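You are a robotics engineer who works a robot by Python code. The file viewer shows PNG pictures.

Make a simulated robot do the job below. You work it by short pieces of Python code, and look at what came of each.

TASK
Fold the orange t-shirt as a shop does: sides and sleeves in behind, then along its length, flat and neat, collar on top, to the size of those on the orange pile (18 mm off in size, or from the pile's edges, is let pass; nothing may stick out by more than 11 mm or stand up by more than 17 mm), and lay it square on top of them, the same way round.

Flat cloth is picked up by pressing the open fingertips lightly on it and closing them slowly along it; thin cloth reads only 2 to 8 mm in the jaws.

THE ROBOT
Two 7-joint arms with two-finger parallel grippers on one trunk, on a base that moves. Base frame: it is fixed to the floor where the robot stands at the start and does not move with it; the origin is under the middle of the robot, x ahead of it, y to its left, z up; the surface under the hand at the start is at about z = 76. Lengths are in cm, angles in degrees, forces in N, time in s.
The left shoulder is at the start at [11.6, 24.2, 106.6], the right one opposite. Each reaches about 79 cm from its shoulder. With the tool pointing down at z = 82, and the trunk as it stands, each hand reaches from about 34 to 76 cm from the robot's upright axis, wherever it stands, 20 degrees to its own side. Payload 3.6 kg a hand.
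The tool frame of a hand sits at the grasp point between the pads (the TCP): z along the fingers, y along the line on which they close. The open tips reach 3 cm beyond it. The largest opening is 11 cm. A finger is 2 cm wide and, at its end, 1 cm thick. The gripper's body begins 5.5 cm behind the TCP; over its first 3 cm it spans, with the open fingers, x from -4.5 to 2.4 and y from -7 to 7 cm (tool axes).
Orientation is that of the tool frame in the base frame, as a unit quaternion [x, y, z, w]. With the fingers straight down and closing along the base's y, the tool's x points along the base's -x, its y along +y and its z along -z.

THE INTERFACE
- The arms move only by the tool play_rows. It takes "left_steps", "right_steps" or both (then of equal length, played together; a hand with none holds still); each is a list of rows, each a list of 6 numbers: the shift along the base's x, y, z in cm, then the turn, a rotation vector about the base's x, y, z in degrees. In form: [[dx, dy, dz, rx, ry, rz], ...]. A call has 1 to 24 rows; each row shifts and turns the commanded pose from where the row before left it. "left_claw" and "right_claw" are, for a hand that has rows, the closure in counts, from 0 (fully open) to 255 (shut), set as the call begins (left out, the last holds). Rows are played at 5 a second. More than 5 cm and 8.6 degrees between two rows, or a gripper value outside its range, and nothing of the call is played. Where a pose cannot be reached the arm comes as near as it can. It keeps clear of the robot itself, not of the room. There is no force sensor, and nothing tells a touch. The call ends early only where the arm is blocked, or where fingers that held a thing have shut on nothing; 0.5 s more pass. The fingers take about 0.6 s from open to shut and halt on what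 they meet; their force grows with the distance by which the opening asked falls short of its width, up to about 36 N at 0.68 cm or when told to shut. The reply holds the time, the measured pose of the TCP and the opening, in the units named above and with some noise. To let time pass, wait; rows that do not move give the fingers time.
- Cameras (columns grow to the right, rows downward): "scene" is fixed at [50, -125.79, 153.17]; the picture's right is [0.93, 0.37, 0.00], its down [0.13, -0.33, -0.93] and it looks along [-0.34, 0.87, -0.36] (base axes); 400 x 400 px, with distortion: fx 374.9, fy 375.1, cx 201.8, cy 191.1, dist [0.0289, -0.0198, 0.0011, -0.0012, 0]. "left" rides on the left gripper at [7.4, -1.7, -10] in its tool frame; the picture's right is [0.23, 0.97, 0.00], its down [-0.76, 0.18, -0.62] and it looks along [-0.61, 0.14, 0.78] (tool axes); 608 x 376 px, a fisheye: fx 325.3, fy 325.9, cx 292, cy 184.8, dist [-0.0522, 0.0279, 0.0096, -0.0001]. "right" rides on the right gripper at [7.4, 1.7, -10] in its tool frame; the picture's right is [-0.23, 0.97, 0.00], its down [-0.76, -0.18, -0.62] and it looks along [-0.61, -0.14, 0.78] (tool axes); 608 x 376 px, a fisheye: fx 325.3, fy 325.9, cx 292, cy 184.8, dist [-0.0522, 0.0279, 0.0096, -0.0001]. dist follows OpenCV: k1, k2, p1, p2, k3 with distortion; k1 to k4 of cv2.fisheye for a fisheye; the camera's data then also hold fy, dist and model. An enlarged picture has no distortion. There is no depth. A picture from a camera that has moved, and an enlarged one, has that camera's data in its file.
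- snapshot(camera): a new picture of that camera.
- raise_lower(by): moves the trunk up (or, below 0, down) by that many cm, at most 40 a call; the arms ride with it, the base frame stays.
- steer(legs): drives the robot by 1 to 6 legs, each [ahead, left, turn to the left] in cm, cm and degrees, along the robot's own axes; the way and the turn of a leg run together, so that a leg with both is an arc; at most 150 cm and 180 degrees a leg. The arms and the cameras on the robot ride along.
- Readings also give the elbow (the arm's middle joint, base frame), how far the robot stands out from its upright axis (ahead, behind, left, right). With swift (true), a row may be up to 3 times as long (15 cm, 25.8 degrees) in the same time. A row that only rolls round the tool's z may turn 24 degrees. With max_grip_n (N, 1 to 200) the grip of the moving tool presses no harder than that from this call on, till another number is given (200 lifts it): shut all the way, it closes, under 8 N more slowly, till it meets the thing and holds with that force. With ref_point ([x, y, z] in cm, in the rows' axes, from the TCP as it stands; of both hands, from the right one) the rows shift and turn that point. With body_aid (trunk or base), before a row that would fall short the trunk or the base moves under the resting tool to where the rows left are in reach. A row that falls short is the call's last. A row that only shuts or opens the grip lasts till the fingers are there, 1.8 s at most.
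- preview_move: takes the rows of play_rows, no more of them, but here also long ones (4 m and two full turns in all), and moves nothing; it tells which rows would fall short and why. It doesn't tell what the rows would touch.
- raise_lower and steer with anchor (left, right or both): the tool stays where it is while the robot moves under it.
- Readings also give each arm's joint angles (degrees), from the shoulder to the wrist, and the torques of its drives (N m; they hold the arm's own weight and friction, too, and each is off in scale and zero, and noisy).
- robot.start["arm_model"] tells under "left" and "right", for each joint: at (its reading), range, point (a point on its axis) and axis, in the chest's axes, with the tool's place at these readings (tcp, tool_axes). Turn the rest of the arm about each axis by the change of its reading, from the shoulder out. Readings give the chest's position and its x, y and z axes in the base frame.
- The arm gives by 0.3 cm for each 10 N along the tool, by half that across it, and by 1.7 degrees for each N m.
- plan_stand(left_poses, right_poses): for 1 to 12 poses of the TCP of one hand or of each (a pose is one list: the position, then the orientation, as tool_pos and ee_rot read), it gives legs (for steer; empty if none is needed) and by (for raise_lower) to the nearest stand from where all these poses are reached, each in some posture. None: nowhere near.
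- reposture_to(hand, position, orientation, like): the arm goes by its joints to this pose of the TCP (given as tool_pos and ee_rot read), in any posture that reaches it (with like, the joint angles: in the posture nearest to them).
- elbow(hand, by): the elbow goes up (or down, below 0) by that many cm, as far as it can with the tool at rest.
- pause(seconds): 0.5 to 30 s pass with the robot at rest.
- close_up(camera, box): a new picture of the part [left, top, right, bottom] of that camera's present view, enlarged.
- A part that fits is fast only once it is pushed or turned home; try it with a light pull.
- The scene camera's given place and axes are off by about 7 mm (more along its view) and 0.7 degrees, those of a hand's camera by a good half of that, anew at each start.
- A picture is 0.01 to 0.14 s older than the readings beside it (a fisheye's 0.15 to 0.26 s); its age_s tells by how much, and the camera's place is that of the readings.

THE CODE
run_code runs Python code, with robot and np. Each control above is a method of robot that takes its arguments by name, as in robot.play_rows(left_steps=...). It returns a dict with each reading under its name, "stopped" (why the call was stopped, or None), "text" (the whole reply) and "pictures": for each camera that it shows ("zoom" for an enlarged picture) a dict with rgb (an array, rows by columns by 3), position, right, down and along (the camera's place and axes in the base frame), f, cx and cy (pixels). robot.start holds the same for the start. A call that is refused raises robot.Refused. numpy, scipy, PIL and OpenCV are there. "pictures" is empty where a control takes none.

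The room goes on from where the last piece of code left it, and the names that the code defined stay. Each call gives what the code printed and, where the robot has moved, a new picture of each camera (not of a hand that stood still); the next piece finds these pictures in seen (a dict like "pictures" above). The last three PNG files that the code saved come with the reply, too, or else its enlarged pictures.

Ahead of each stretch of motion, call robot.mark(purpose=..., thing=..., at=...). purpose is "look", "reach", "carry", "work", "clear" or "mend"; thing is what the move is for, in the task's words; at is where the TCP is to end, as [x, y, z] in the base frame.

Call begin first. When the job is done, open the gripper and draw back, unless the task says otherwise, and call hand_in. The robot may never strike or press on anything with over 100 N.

Request:
begin()

```text
The code runs in /workdir/runs/start0.
time: 0.0
left_tool_pos: [49.97, 26.67, 106.77]
left_ee_rot: [-0.002, 1.0, 0.0, 0.001]
left_gripper_width: 11.02
left_joint angles: [136.2, 51.1, -95.2, 100.6, 160.7, -131.8, 100.0]
left_joint torques: [11.02, -2.53, 5.38, -2.54, 0.1, 0.03, 0.04]
left_elbow: [30.6, 46.61, 117.5]
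right_tool_pos: [42.49, -15.96, 109.17]
right_ee_rot: [0.002, 1.0, 0.004, -0.001]
right_gripper_width: 11.02
right_joint angles: [138.1, 40.9, -86.8, 111.9, -102.9, 127.8, -150.0]
right_joint torques: [11.49, -1.07, 6.25, -3.84, -0.21, 0.15, -0.06]
right_elbow: [33.11, -42.41, 120.39]
trunk travel left (down, up): [-18.4, 57.9]
robot x, y, heading: [0.01, -0.0, 0.2]
stands out: [55.0, 27.0, 53.0, 49.0]
chest position: [9.8, 0.0, 107.07]
chest axes: [[0.9627, 0.0, -0.2706], [0.0, 1.0, 0.0], [0.2706, 0.0, 0.9627]]
at 0 s; pictures: scene, right, left
```

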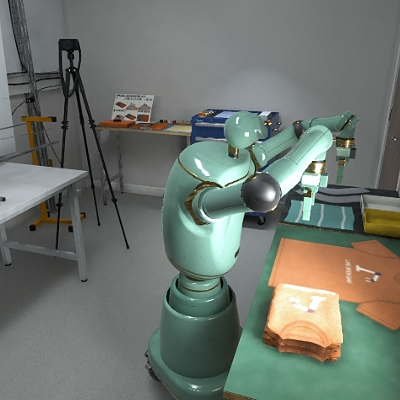

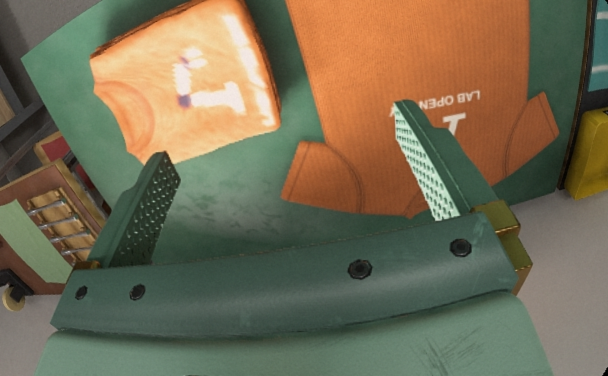

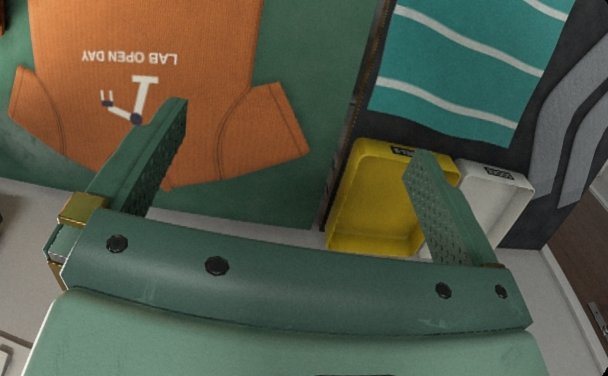

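```python
import pickle, cv2, json
from PIL import Image
S=robot.start
print(S.keys())
for k,p in S['pictures'].items():
    print(k,{a:(b if a!='rgb' else b.shape) for a,b in p.items()})
    Image.fromarray(p['rgb']).resize((p['rgb'].shape[1]*2,p['rgb'].shape[0]*2),Image.LANCZOS).save(f'{k}0.png')
print(S['arm_model'])
print(S['text'])
```

```text
dict_keys(['stopped', 'text', 'time', 'left_tool_pos', 'left_ee_rot', 'left_gripper_width', 'left_joint angles', 'left_joint torques', 'left_elbow', 'right_tool_pos', 'right_ee_rot', 'right_gripper_width', 'right_joint angles', 'right_joint torques', 'right_elbow', 'trunk travel left (down, up)', 'robot x, y, heading', 'stands out', 'chest position', 'chest axes', 'pictures', 'arm_model'])
scene {'position': array([  50.  , -125.79,  153.17]), 'right': array([0.9292, 0.3696, 0.    ]), 'down': array([ 0.1331, -0.3347, -0.9329]), 'along': array([-0.3448,  0.8668, -0.3602]), 'f': 374.9, 'cx': 201.8, 'cy': 191.1, 'fy': 375.1, 'dist': array([ 0.0289, -0.0198,  0.0011, -0.0012,  0.    ]), 'model': 'radial', 'age_s': 0.022, 'rgb': (400, 400, 3)}
right {'position': array([ 35.17, -14.4 , 119.29]), 'right': array([0.2295, 0.9733, 0.0072]), 'down': array([ 0.7623, -0.1843,  0.6205]), 'along': array([ 0.6052, -0.1369, -0.7842]), 'f': 325.3, 'cx': 292.0, 'cy': 184.8, 'fy': 325.9, 'dist': array([-0.0522,  0.0279,  0.0096, -0.0001]), 'model': 'fisheye', 'age_s': 0.166, 'rgb': (376, 608, 3)}
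left {'position': array([ 42.62,  24.85, 116.78]), 'right': array([-0.2323,  0.9727, -0.002 ]), 'down': array([0.7595, 0.1826, 0.6244]), 'along': array([ 0.6076,  0.1436, -0.7811]), 'f': 325.3, 'cx': 292.0, 'cy': 184.8, 'fy': 325.9, 'dist': array([-0.0522,  0.0279,  0.0096, -0.0001]), 'model': 'fisheye', 'age_s': 0.204, 'rgb': (376, 608, 3)}
{'left': {'at': [136.22, 51.05, -95.2, 100.56, 160.75, -131.84, 100.0], 'range': [[-66.0, 170.0], [-23.0, 147.0], [-147.0, 147.0], [2.0, 144.0], [-164.0, 164.0], [-164.0, 164.0], [-172.0, 172.0]], 'point': [[1.92, 17.36, 0.01], [1.92, 24.17, 0.01], [5.99, 31.45, 4.26], [17.24, 46.61, 15.63], [23.52, 41.51, 20.93], [33.53, 26.67, 28.87], [35.03, 26.67, 23.58]], 'axis': [[0.0, -1.0, 0.0], [-0.7225, 0.0, 0.6914], [-0.4346, -0.7777, -0.4542], [0.6707, 0.057, -0.7395], [-0.5112, 0.758, -0.4052], [-0.9574, 0.147, 0.2484], [-0.2727, 0.0005, 0.9621]], 'slides': [False, False, False, False, False, False, False], 'tcp': [38.71, 26.66, 10.59], 'tool_axes': [[-0.9621, -0.0043, -0.2727], [-0.004, 1.0, -0.0016], [0.2727, -0.0005, -0.9621]]}, 'right': {'at': [138.11, 40.88, -86.8, 111.89, -102.87, 127.82, -149.97], 'range': [[-66.0, 170.0], [-23.0, 147.0], [-147.0, 147.0], [2.0, 144.0], [-164.0, 164.0], [-164.0, 164.0], [-172.0, 172.0]], 'point': [[1.93, -17.37, 0.01], [1.93, -24.18, 0.01], [6.65, -30.3, 5.28], [18.81, -42.39, 19.11], [22.25, -34.64, 23.75], [25.73, -16.14, 29.16], [27.21, -16.09, 23.87]], 'axis': [[0.0, -1.0, 0.0], [0.7449, 0.0, -0.6672], [0.5045, -0.6545, 0.5632], [-0.7681, -0.0423, 0.6389], [0.1779, 0.9444, 0.2764], [-0.2821, 0.7557, -0.5911], [0.2692, 0.0091, -0.963]], 'slides': [False, False, False, False, False, False, False], 'tcp': [30.85, -15.97, 10.87], 'tool_axes': [[-0.9631, 0.0034, -0.2692], [0.0008, 1.0, 0.0097], [0.2692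, 0.0091, -0.963]]}}
time: 0.0
left_tool_pos: [49.97, 26.67, 106.77]
left_ee_rot: [-0.002, 1.0, 0.0, 0.001]
left_gripper_width: 11.02
left_joint angles: [136.2, 51.1, -95.2, 100.6, 160.7, -131.8, 100.0]
left_joint torques: [11.02, -2.53, 5.38, -2.54, 0.1, 0.03, 0.04]
left_elbow: [30.6, 46.61, 117.5]
right_tool_pos: [42.49, -15.96, 109.17]
right_ee_rot: [0.002, 1.0, 0.004, -0.001]
right_gripper_width: 11.02
right_joint angles: [138.1, 40.9, -86.8, 111.9, -102.9, 127.8, -150.0]
right_joint torques: [11.49, -1.07, 6.25, -3.84, -0.21, 0.15, -0.06]
right_elbow: [33.11, -42.41, 120.39]
trunk travel left (down, up): [-18.4, 57.9]
robot x, y, heading: [0.01, -0.0, 0.2]
stands out: [55.0, 27.0, 53.0, 49.0]
chest position: [9.8, 0.0, 107.07]
chest axes: [[0.9627, 0.0, -0.2706], [0.0, 1.0, 0.0], [0.2706, 0.0, 0.9627]]
at 0 s; pictures: scene0.png, right0.png, left0.png
```

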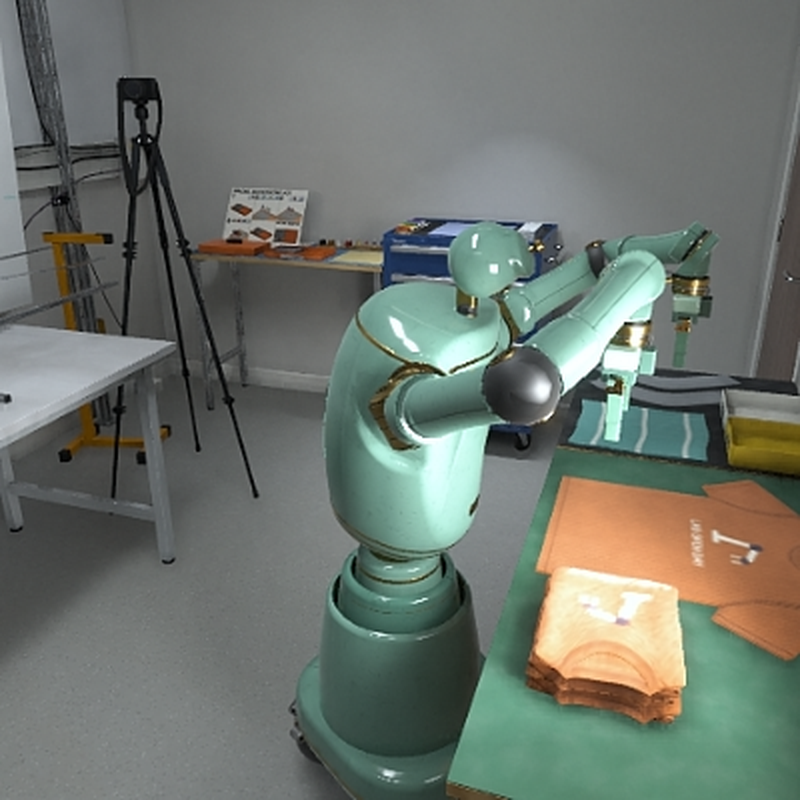

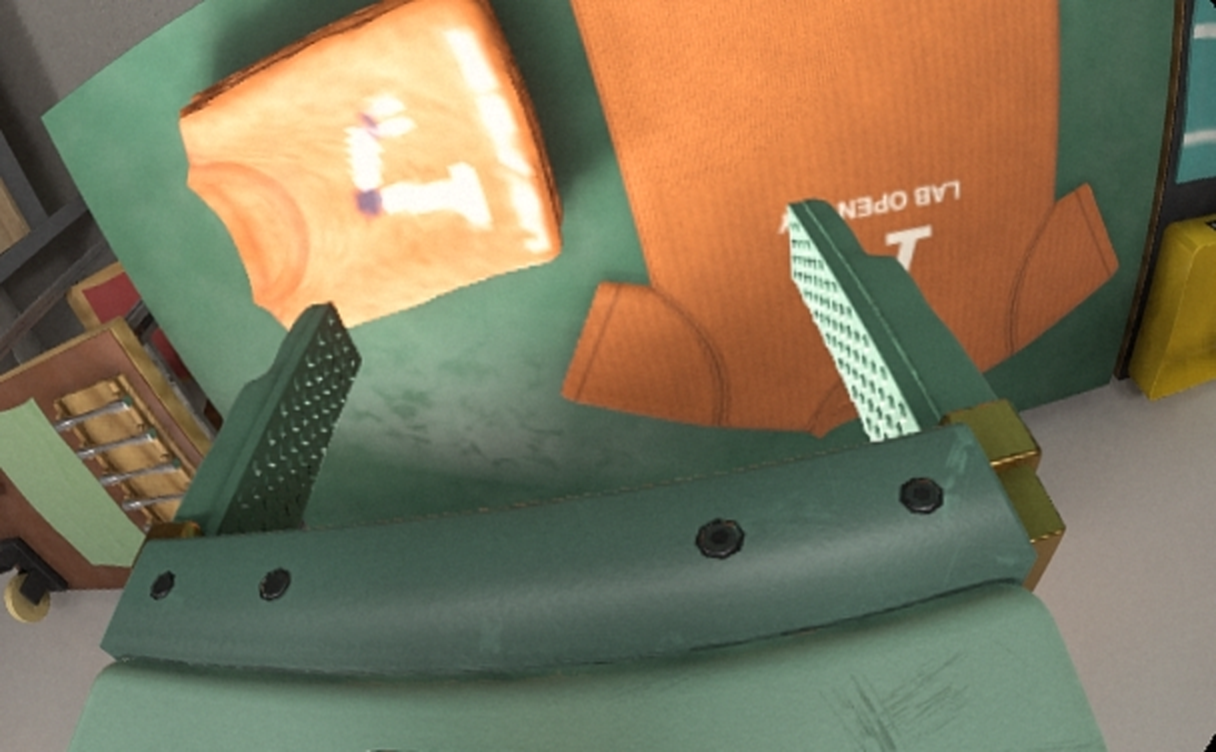

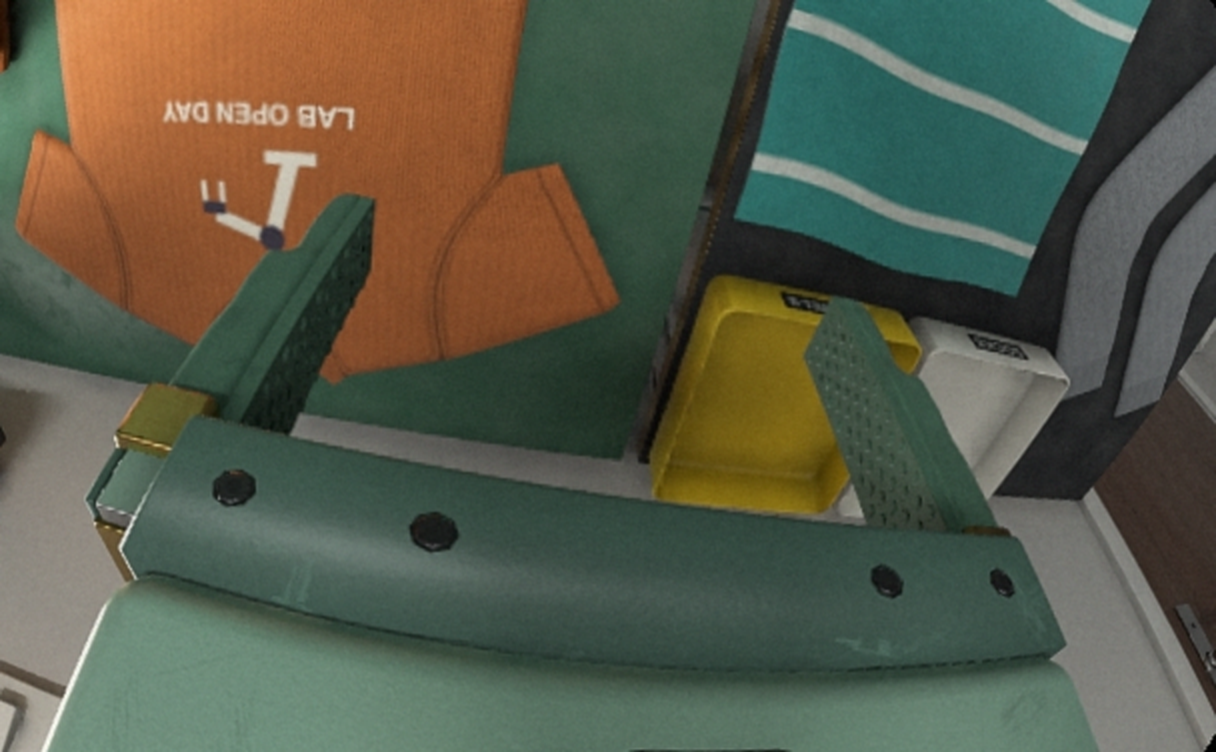

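```python
def proj(p,P):
    P=np.asarray(P,float); d=P-p['position']
    x=d@p['right']; y=d@p['down']; z=d@p['along']
    m=p.get('model'); fy=p.get('fy',p['f'])
    if m=='fisheye':
        r=np.hypot(x,y); th=np.arctan2(r,z); k=p['dist']
        td=th*(1+k[0]*th**2+k[1]*th**4+k[2]*th**6+k[3]*th**8)
        s=td/np.maximum(r,1e-9); u=x*s; v=y*s
        u=np.where(th>1.4,1e3,u)
    else:
        u=x/z; v=y/z
        if m=='radial':
            k1,k2,p1,p2,k3=p['dist']; r2=u*u+v*v; c=1+k1*r2+k2*r2**2+k3*r2**3
            u,v=u*c+2*p1*u*v+p2*(r2+2*u*u), v*c+p1*(r2+2*v*v)+2*p2*u*v
        u=np.where(z<=0,1e3,u)
    return np.stack([p['f']*u+p['cx'],fy*v+p['cy']],-1)
def ray(p,uv):
    fy=p.get('fy',p['f']); K=np.array([[p['f'],0,p['cx']],[0,fy,p['cy']],[0,0,1]])
    pt=np.array(uv,float).reshape(-1,1,2); m=p.get('model')
    if m=='fisheye': n=cv2.fisheye.undistortPoints(pt,K,np.array(p['dist'],float)).reshape(-1,2)
    elif m=='radial': n=cv2.undistortPoints(pt,K,np.array(p['dist'],float)).reshape(-1,2)
    else: n=(pt.reshape(-1,2)-[p['cx'],p['cy']])/[p['f'],fy]
    d=n[:,:1]*p['right']+n[:,1:]*p['down']+p['along']
    return d/np.linalg.norm(d,axis=1,keepdims=True)
def hit(p,uv,z):
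    d=ray(p,uv); t=(z-p['position'][2])/d[:,2]
    return p['position']+d*t[:,None]
def tri(obs):
    A=np.zeros((3,3));b=np.zeros(3)
    for p,uv in obs:
        d=ray(p,uv)[0]; M=np.eye(3)-np.outer(d,d); A+=M; b+=M@p['position']
    X=np.linalg.solve(A,b)
    return X,[np.round(proj(p,X)-np.array(uv),1) for p,uv in obs]
def ortho(p,z,xr=(20,105),yr=(-70,50),s=10,grid=True,name=None,step=5):
    xs=xr[1]-(np.arange(int((xr[1]-xr[0])*s))+.5)/s; ys=yr[1]-(np.arange(int((yr[1]-yr[0])*s))+.5)/s
    X,Y=np.meshgrid(xs,ys,indexing='ij')
    uv=proj(p,np.stack([X,Y,np.full_like(X,z)],-1)).astype(np.float32)
    im=cv2.remap(p['rgb'],uv[...,0],uv[...,1],cv2.INTER_CUBIC)
    if grid:
        ov=im.copy()
        for x in range(int(np.ceil(xr[0]/step)*step),int(xr[1])+1,step):
            r=int((xr[1]-x)*s); cv2.line(ov,(0,r),(im.shape[1],r),(255,255,255),1)
        for y in range(int(np.ceil(yr[0]/step)*step),int(yr[1])+1,step):
            c=int((yr[1]-y)*s); cv2.line(ov,(c,0),(c,im.shape[0]),(255,255,255),1)
        im=cv2.addWeighted(im,.75,ov,.25,0)
        for x in range(int(np.ceil(xr[0]/step)*step),int(xr[1])+1,step):
            cv2.putText(im,str(x),(2,int((xr[1]-x)*s)+4),0,.4,(255,255,0),1)
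        for y in range(int(np.ceil(yr[0]/step)*step),int(yr[1])+1,step):
            cv2.putText(im,str(y),(int((yr[1]-y)*s)-10,12),0,.4,(255,255,0),1)
    if name: Image.fromarray(im).save(name)
    return im
P0=S['pictures']
for k in P0: ortho(P0[k],76,name=f'o_{k}.png')
```

```text
at 0 s; pictures: o_scene.png, o_right.png, o_left.png
```

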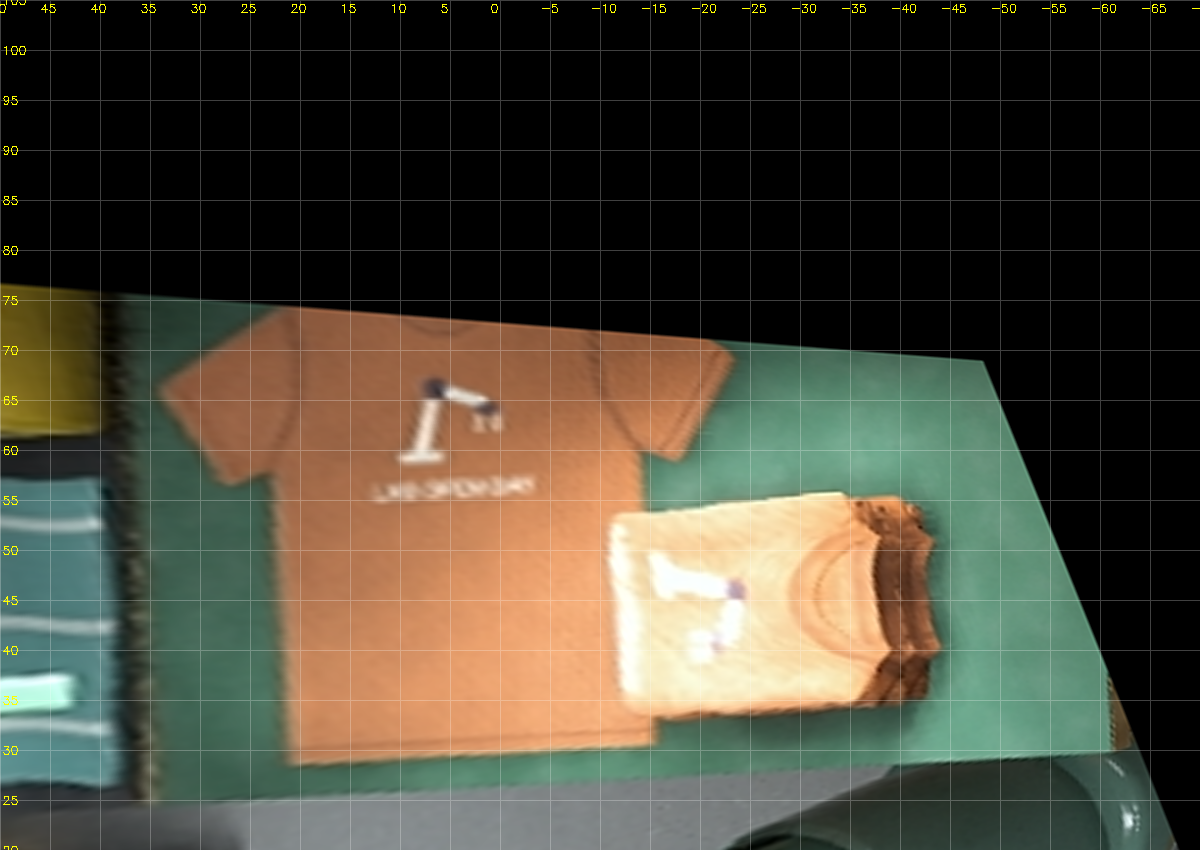

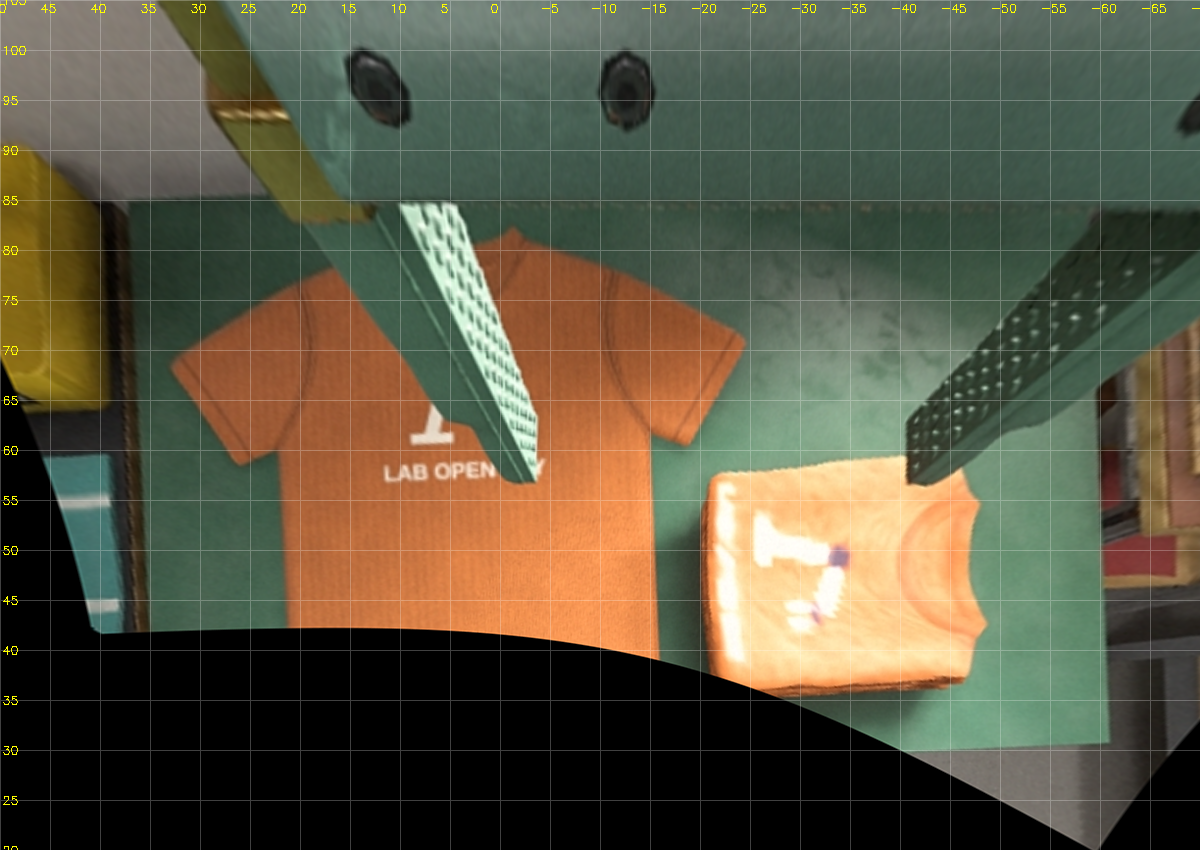

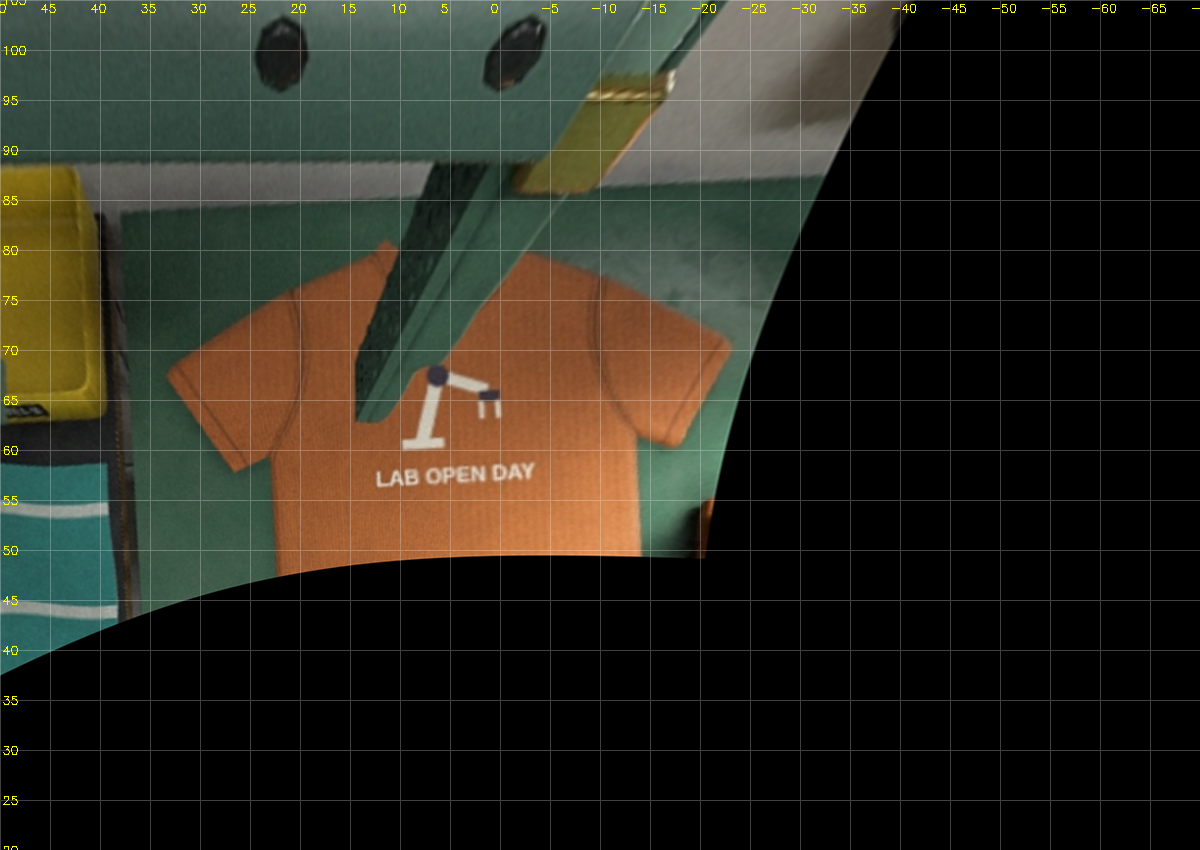

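```python
Z={}
for n,(c,b) in dict(pile=('scene',[255,270,355,370]),shirt=('scene',[260,210,400,350]),poster=('scene',[100,80,170,150])).items():
    r=robot.close_up(camera=c,box=b); Z[n]=r['pictures']['zoom']; print(Z[n]['rgb'].shape, {a:b for a,b in Z[n].items() if a!='rgb'})
    Image.fromarray(Z[n]['rgb']).resize((900,900),Image.LANCZOS).save(n+'.png')
```

```text
(400, 400, 3) {'position': array([  50.  , -125.79,  153.17]), 'right': array([0.9292, 0.3696, 0.    ]), 'down': array([ 0.1331, -0.3347, -0.9329]), 'along': array([-0.3448,  0.8668, -0.3602]), 'f': 1505.4, 'cx': -212.8, 'cy': -314.0, 'age_s': 0.022}
(400, 400, 3) {'position': array([  50.  , -125.79,  153.17]), 'right': array([0.9292, 0.3696, 0.    ]), 'down': array([ 0.1331, -0.3347, -0.9329]), 'along': array([-0.3448,  0.8668, -0.3602]), 'f': 1076.6, 'cx': -166.6, 'cy': -53.6, 'age_s': 0.022}
(400, 400, 3) {'position': array([  50.  , -125.79,  153.17]), 'right': array([0.9292, 0.3696, 0.    ]), 'down': array([ 0.1331, -0.3347, -0.9329]), 'along': array([-0.3448,  0.8668, -0.3602]), 'f': 2146.8, 'cx': 581.1, 'cy': 634.8, 'age_s': 0.022}
at 0 s; pictures: pile.png, shirt.png, poster.png
```

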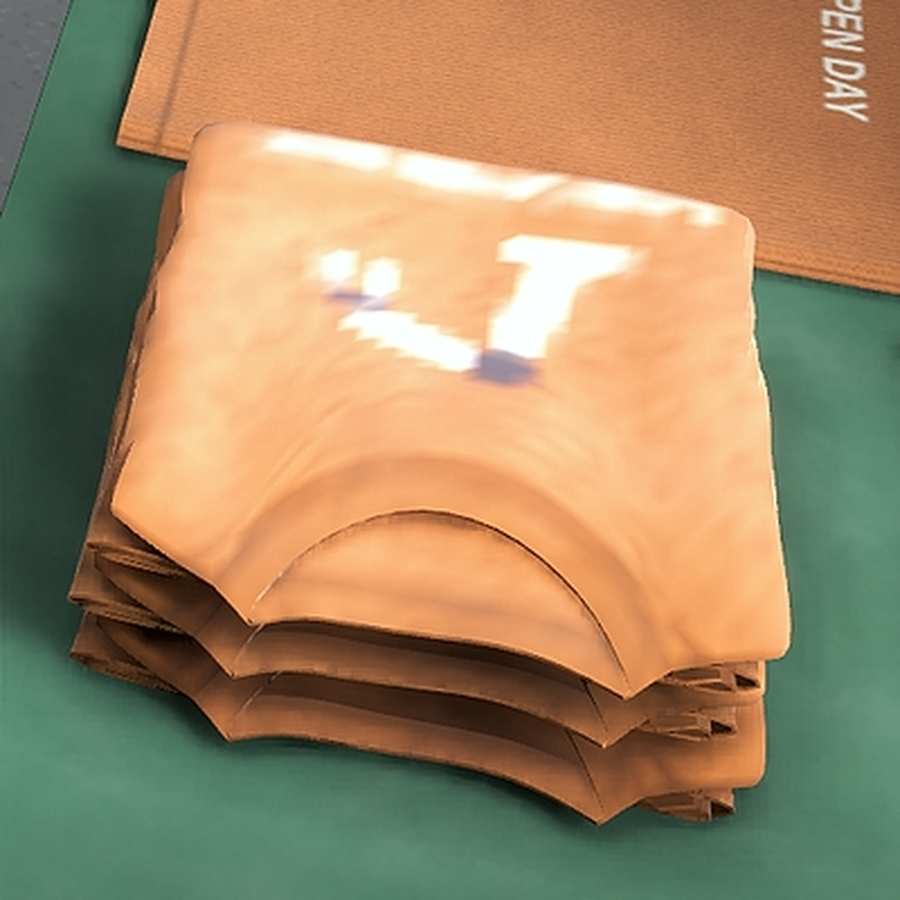

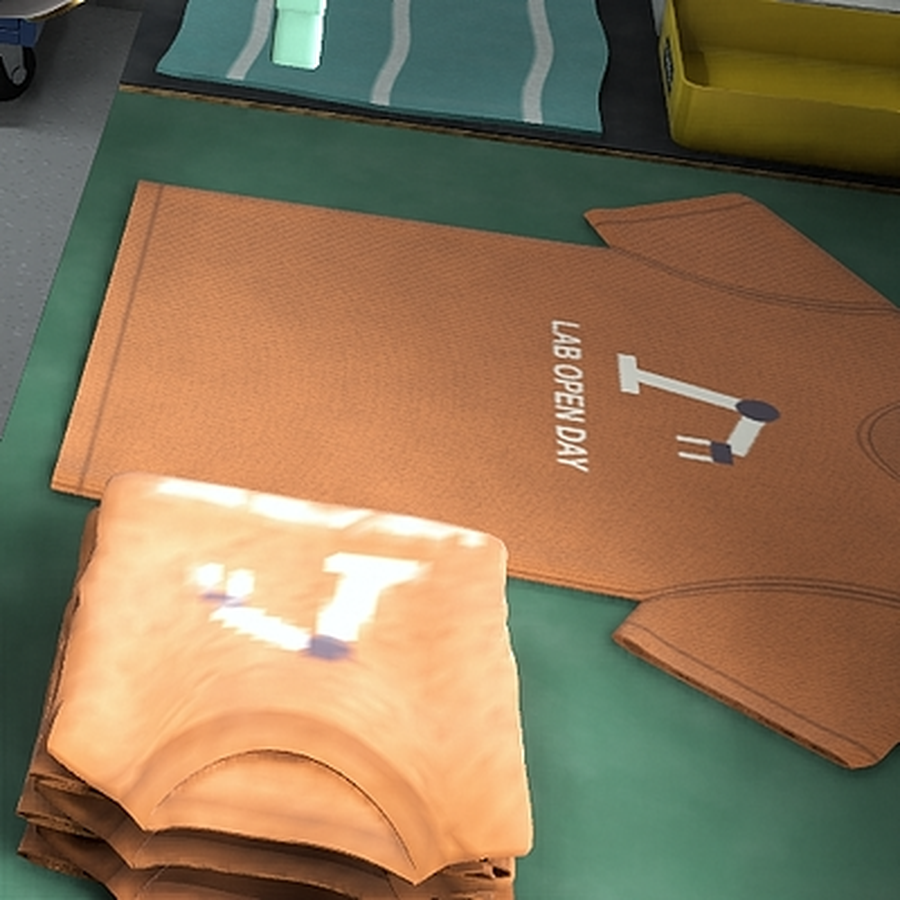

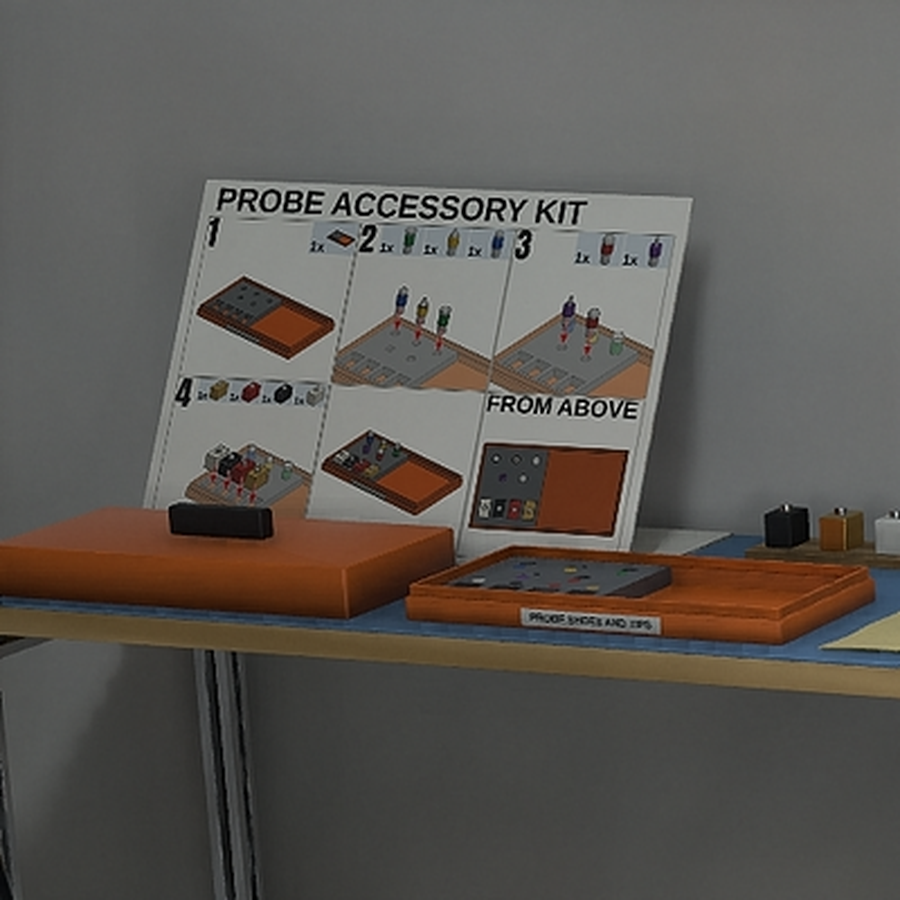

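```python
def tiles(cam,boxes):
    return [robot.close_up(camera=cam,box=[int(v) for v in b])['pictures']['zoom'] for b in boxes]
def mosaic(ts,z,xr,yr,s=15,name=None,grid=True,step=5,base=None):
    xs=xr[1]-(np.arange(int((xr[1]-xr[0])*s))+.5)/s; ys=yr[1]-(np.arange(int((yr[1]-yr[0])*s))+.5)/s
    X,Y=np.meshgrid(xs,ys,indexing='ij'); P=np.stack([X,Y,np.full_like(X,z)],-1)
    out=np.zeros(X.shape+(3,),np.uint8); best=np.full(X.shape,0.)
    if base is not None: out=ortho(base,z,xr,yr,s,grid=False)
    for p in ts:
        uv=proj(p,P).astype(np.float32); h,w=p['rgb'].shape[:2]
        m=np.minimum(np.minimum(uv[...,0],w-1-uv[...,0]),np.minimum(uv[...,1],h-1-uv[...,1]))
        im=cv2.remap(p['rgb'],uv[...,0],uv[...,1],cv2.INTER_CUBIC); k=m>best
        out[k]=im[k]; best[k]=m[k]
    im=out
    if grid:
        ov=im.copy()
        for x in range(int(np.ceil(xr[0]/step)*step),int(xr[1])+1,step):
            r=int((xr[1]-x)*s); cv2.line(ov,(0,r),(im.shape[1],r),(255,255,255),1)
        for y in range(int(np.ceil(yr[0]/step)*step),int(yr[1])+1,step):
            c=int((yr[1]-y)*s); cv2.line(ov,(c,0),(c,im.shape[0]),(255,255,255),1)
        im=cv2.addWeighted(im,.78,ov,.22,0)
        for x in range(int(np.ceil(xr[0]/step)*step),int(xr[1])+1,step):
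            cv2.putText(im,str(x),(2,int((xr[1]-x)*s)+4),0,.4,(255,255,0),1)
        for y in range(int(np.ceil(yr[0]/step)*step),int(yr[1])+1,step):
            cv2.putText(im,str(y),(int((yr[1]-y)*s)-10,12),0,.4,(255,255,0),1)
    if name: Image.fromarray(im).save(name)
    return im
TR=tiles('right',[[x,y,x+200,y+124] for x in (10,140,270,400) for y in (0,105)])
TL=tiles('left',[[x,y,x+200,y+124] for x in (0,140) for y in (0,105)])
TS=tiles('scene',[[x,y,x+100,y+100] for x in (215,300) for y in (205,255,300)])
print(TR[0]['rgb'].shape,{a:b for a,b in TR[0].items() if a!='rgb'})
for n,T in (('R',TR),('L',TL),('S',TS)): mosaic(T,76,(22,90),(-64,40),15,name=f'm{n}.png')
```

```text
(608, 608, 3) {'position': array([ 35.17, -14.4 , 119.29]), 'right': array([0.2295, 0.9733, 0.0072]), 'down': array([ 0.7623, -0.1843,  0.6205]), 'along': array([ 0.6052, -0.1369, -0.7842]), 'f': 511.4, 'cx': 741.7, 'cy': 596.0, 'age_s': 0.166}
at 0 s; pictures: mR.png, mL.png, mS.png
```

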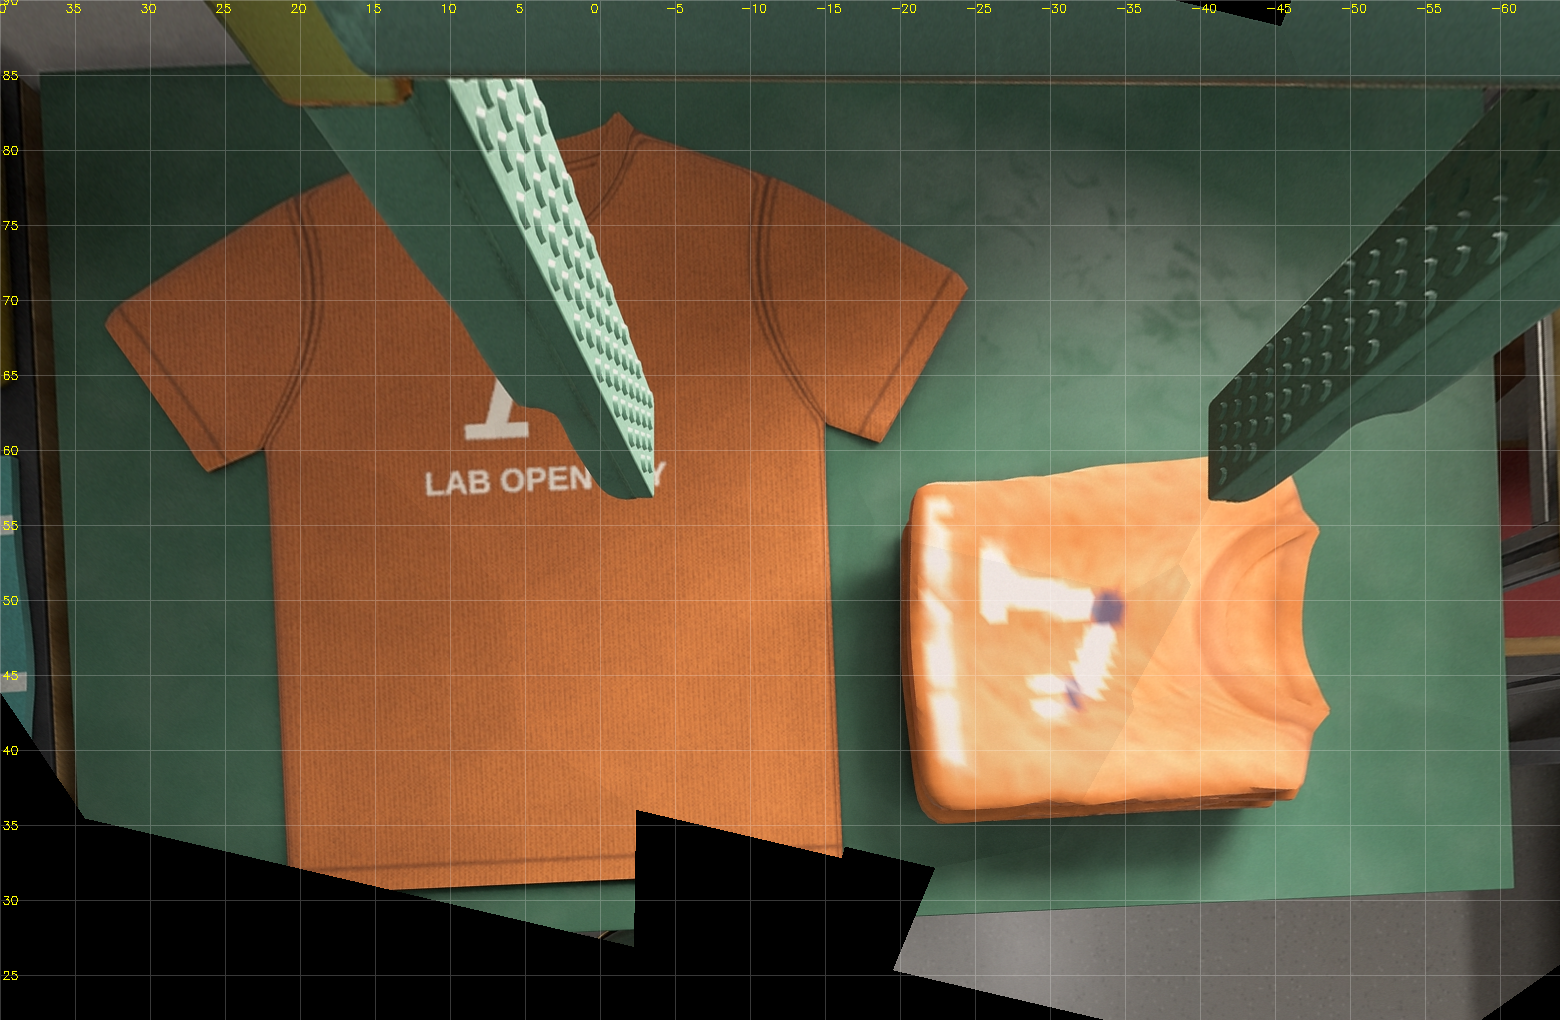

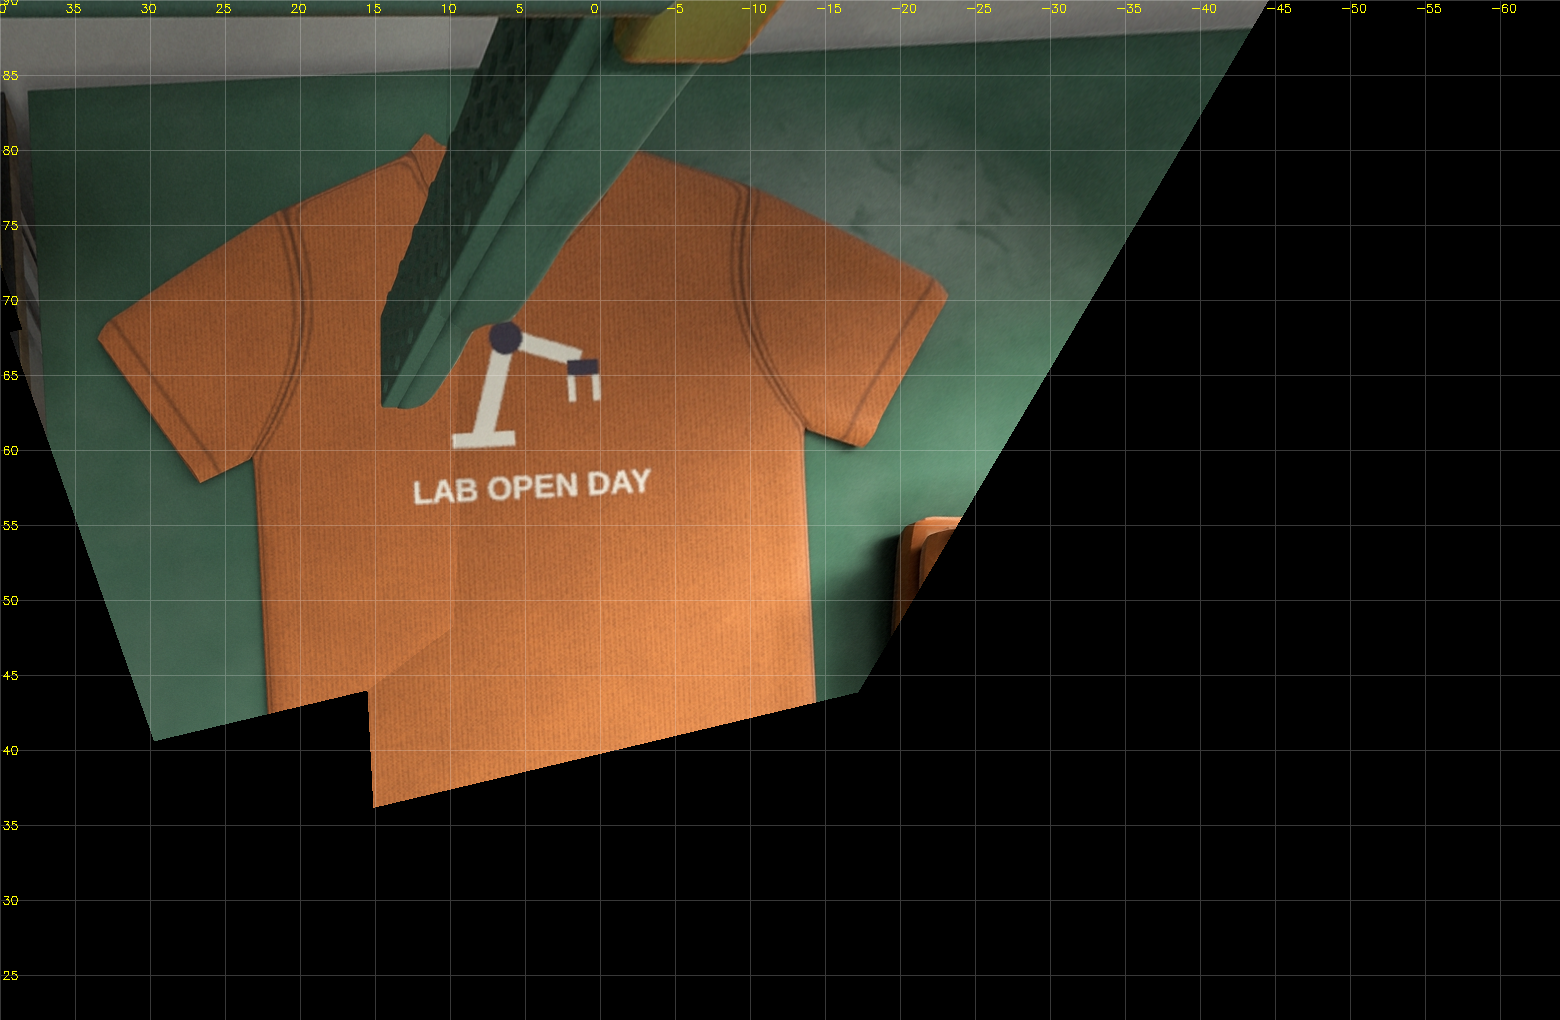

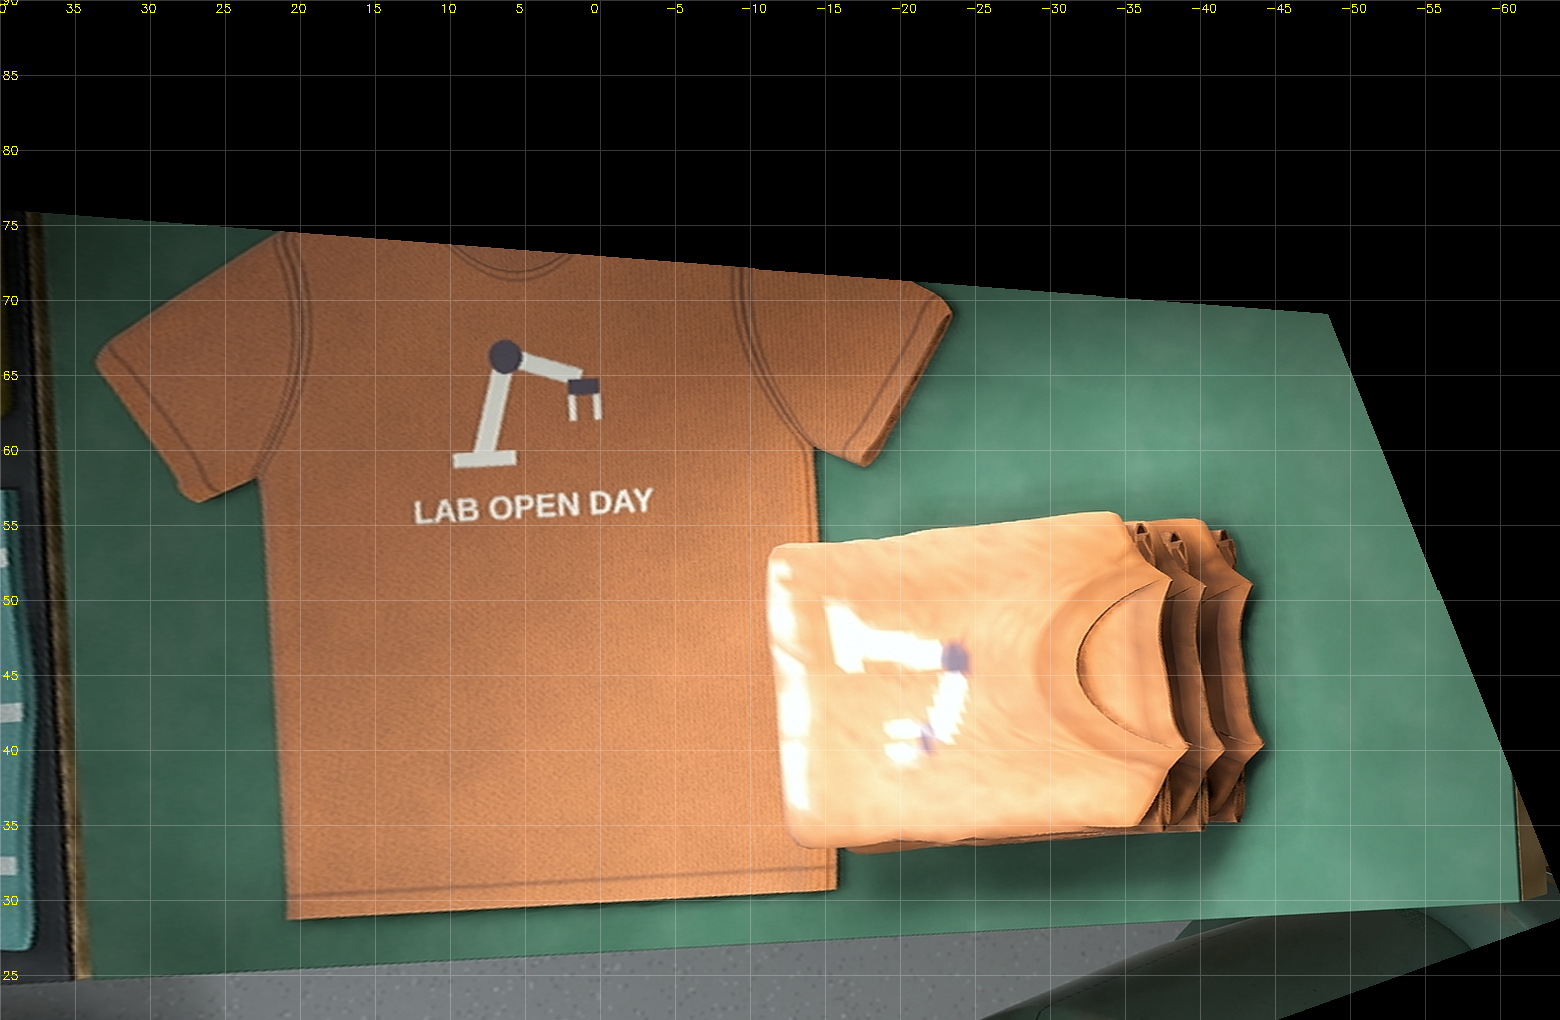

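```python
from scipy.optimize import least_squares
from scipy.spatial.transform import Rotation as Rot
F={'R':dict(Ptip=(106,325),Plow=(208,472),Pua=(266,449),Mtip=(968,288),Mlow=(880,442),Mua=(826,424),lLL=(466,440),lLR=(529,436),L=(427,495),tFL=(41,73),tNR=(1513,887),cM=(618,113),pb=(1108,608),pcf=(1319,531),pcn=(1329,711)),
'L':dict(Ptip=(98,338),Plow=(201,483),Pua=(253,458),Mtip=(948,296),Mlow=(864,447),Mua=(805,429),lLL=(454,449),lLR=(515,445),L=(416,504),tFL=(28,91),blue=(505,338),cP=(426,134)),
'S':dict(Ptip=(96,364),Plow=(196,502),Pua=(259,478),Mtip=(952,313),Mlow=(866,466),Mua=(815,447),lLL=(454,469),lLR=(516,464),L=(417,524),blue=(505,356),tNR=(1519,902),hP=(288,919),hM=(836,889),pb=(955,659),pcf=(1172,580),pcn=(1189,748))}
C={'R':P0['right']['position'],'L':P0['left']['position'],'S':P0['scene']['position']}
names=sorted({k for f in F.values() for k in f})
def m2w(c,r): return np.array([90-r/15,40-c/15,76.])
D={c:{k:(m2w(*v)-C[c])/np.linalg.norm(m2w(*v)-C[c]) for k,v in f.items()} for c,f in F.items()}
X0=np.array([next(m2w(*F[c][k]) for c in F if k in F[c]) for k in names])
def res(v):
    cam=v[:18].reshape(3,6); zt=v[18]; X=v[19:].reshape(-1,3); out=[]
    for i,c in enumerate('RLS'):
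        R=Rot.from_rotvec(np.radians(cam[i,3:]))
        for k,d in D[c].items():
            e=X[names.index(k)]-C[c]-cam[i,:3]; e/=np.linalg.norm(e)
            out+=list((e-R.apply(d))/(0.0012 if c=='S' else 0.002))
        out+=list(cam[i,:3]/(0.5 if c=='S' else .3))+list(cam[i,3:]/(.45 if c=='S' else .3))
    for k,x in zip(names,X):
        if k[0]=='t': out.append((x[2]-zt)/.02)
        elif k[0]!='p': out.append((x[2]-zt-.35)/.12)
    out.append((zt-76)/.5)
    return np.array(out)
sol=least_squares(res,np.r_[np.zeros(18),76,X0.ravel()]); v=sol.x
print(v[:18].reshape(3,6).round(2),v[18],sol.cost, np.sqrt(np.linalg.inv(sol.jac.T@sol.jac)[18,18]))
FX=dict(zip(names,v[19:].reshape(-1,3)))
for k in names: print(k,FX[k].round(2))
camcorr=v[:18].reshape(3,6)
```

```text
[[-0.09  0.29 -0.04 -0.07  0.24  0.28]
 [ 0.   -0.25  0.18 -0.21 -0.06 -0.22]
 [ 0.25 -0.1  -0.04 -0.05 -0.14 -0.43]] 75.66672998502744 7.245866071915201 0.2688069533340999
L [56.49 11.74 76.02]
Mlow [ 60.17 -18.3   76.07]
Mtip [ 70.33 -24.05  76.07]
Mua [ 61.46 -14.65  75.94]
Plow [57.93 26.17 76.05]
Ptip [67.57 32.99 76.05]
Pua [59.61 22.62 75.93]
blue [67.61  5.72 76.02]
cM [81.83 -0.82 76.02]
cP [81.3  10.96 76.02]
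hM [ 32.04 -16.05  76.02]
hP [30.32 20.33 76.02]
lLL [60.15  9.18 76.03]
lLR [60.44  5.04 76.01]
pb [ 47.49 -31.11  81.39]
pcf [ 52.3  -43.85  80.77]
pcn [ 41.72 -44.67  80.59]
tFL [84.57 37.73 75.67]
tNR [ 30.76 -61.1   75.67]
at 0 s; pictures: none, as the robot has not moved
```

```python
def corr_scene(p):
    q=dict(p); R=Rot.from_rotvec(np.radians(camcorr[2,3:])); q['position']=p['position']+camcorr[2,:3]
    for a in ('right','down','along'): q[a]=R.apply(p[a])
    return q
# hand corrections expressed in camera frame
HC={}
for i,k in enumerate(('right','left')):
    p=P0[k]; M=np.stack([p['right'],p['down'],p['along']],1)
    HC[k]=(M.T@camcorr[i,:3],M.T@np.radians(camcorr[i,3:]))
def corr(p,cam):
    if cam=='scene': return corr_scene(p)
    q=dict(p); M=np.stack([p['right'],p['down'],p['along']],1); t,w=HC[cam]
    R=Rot.from_rotvec(M@w); q['position']=p['position']+M@t
    for a in ('right','down','along'): q[a]=R.apply(p[a])
    return q
a=mosaic([corr(p,'right') for p in TR],81.0,(32,62),(-50,-15),25,step=2)
b=mosaic([corr(p,'scene') for p in TS+[Z['pile']]],81.0,(32,62),(-50,-15),25,step=2)
Image.fromarray(np.hstack([a,b])).save('p.png')
z1=robot.close_up(camera='scene',box=[255,310,305,360])['pictures']['zoom']; z2=robot.close_up(camera='scene',box=[298,318,348,368])['pictures']['zoom']
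Image.fromarray(np.hstack([z1['rgb'],z2['rgb']])).resize((1600,800),Image.LANCZOS).save('p2.png')
```

```text
at 0 s; pictures: p.png, p2.png
```

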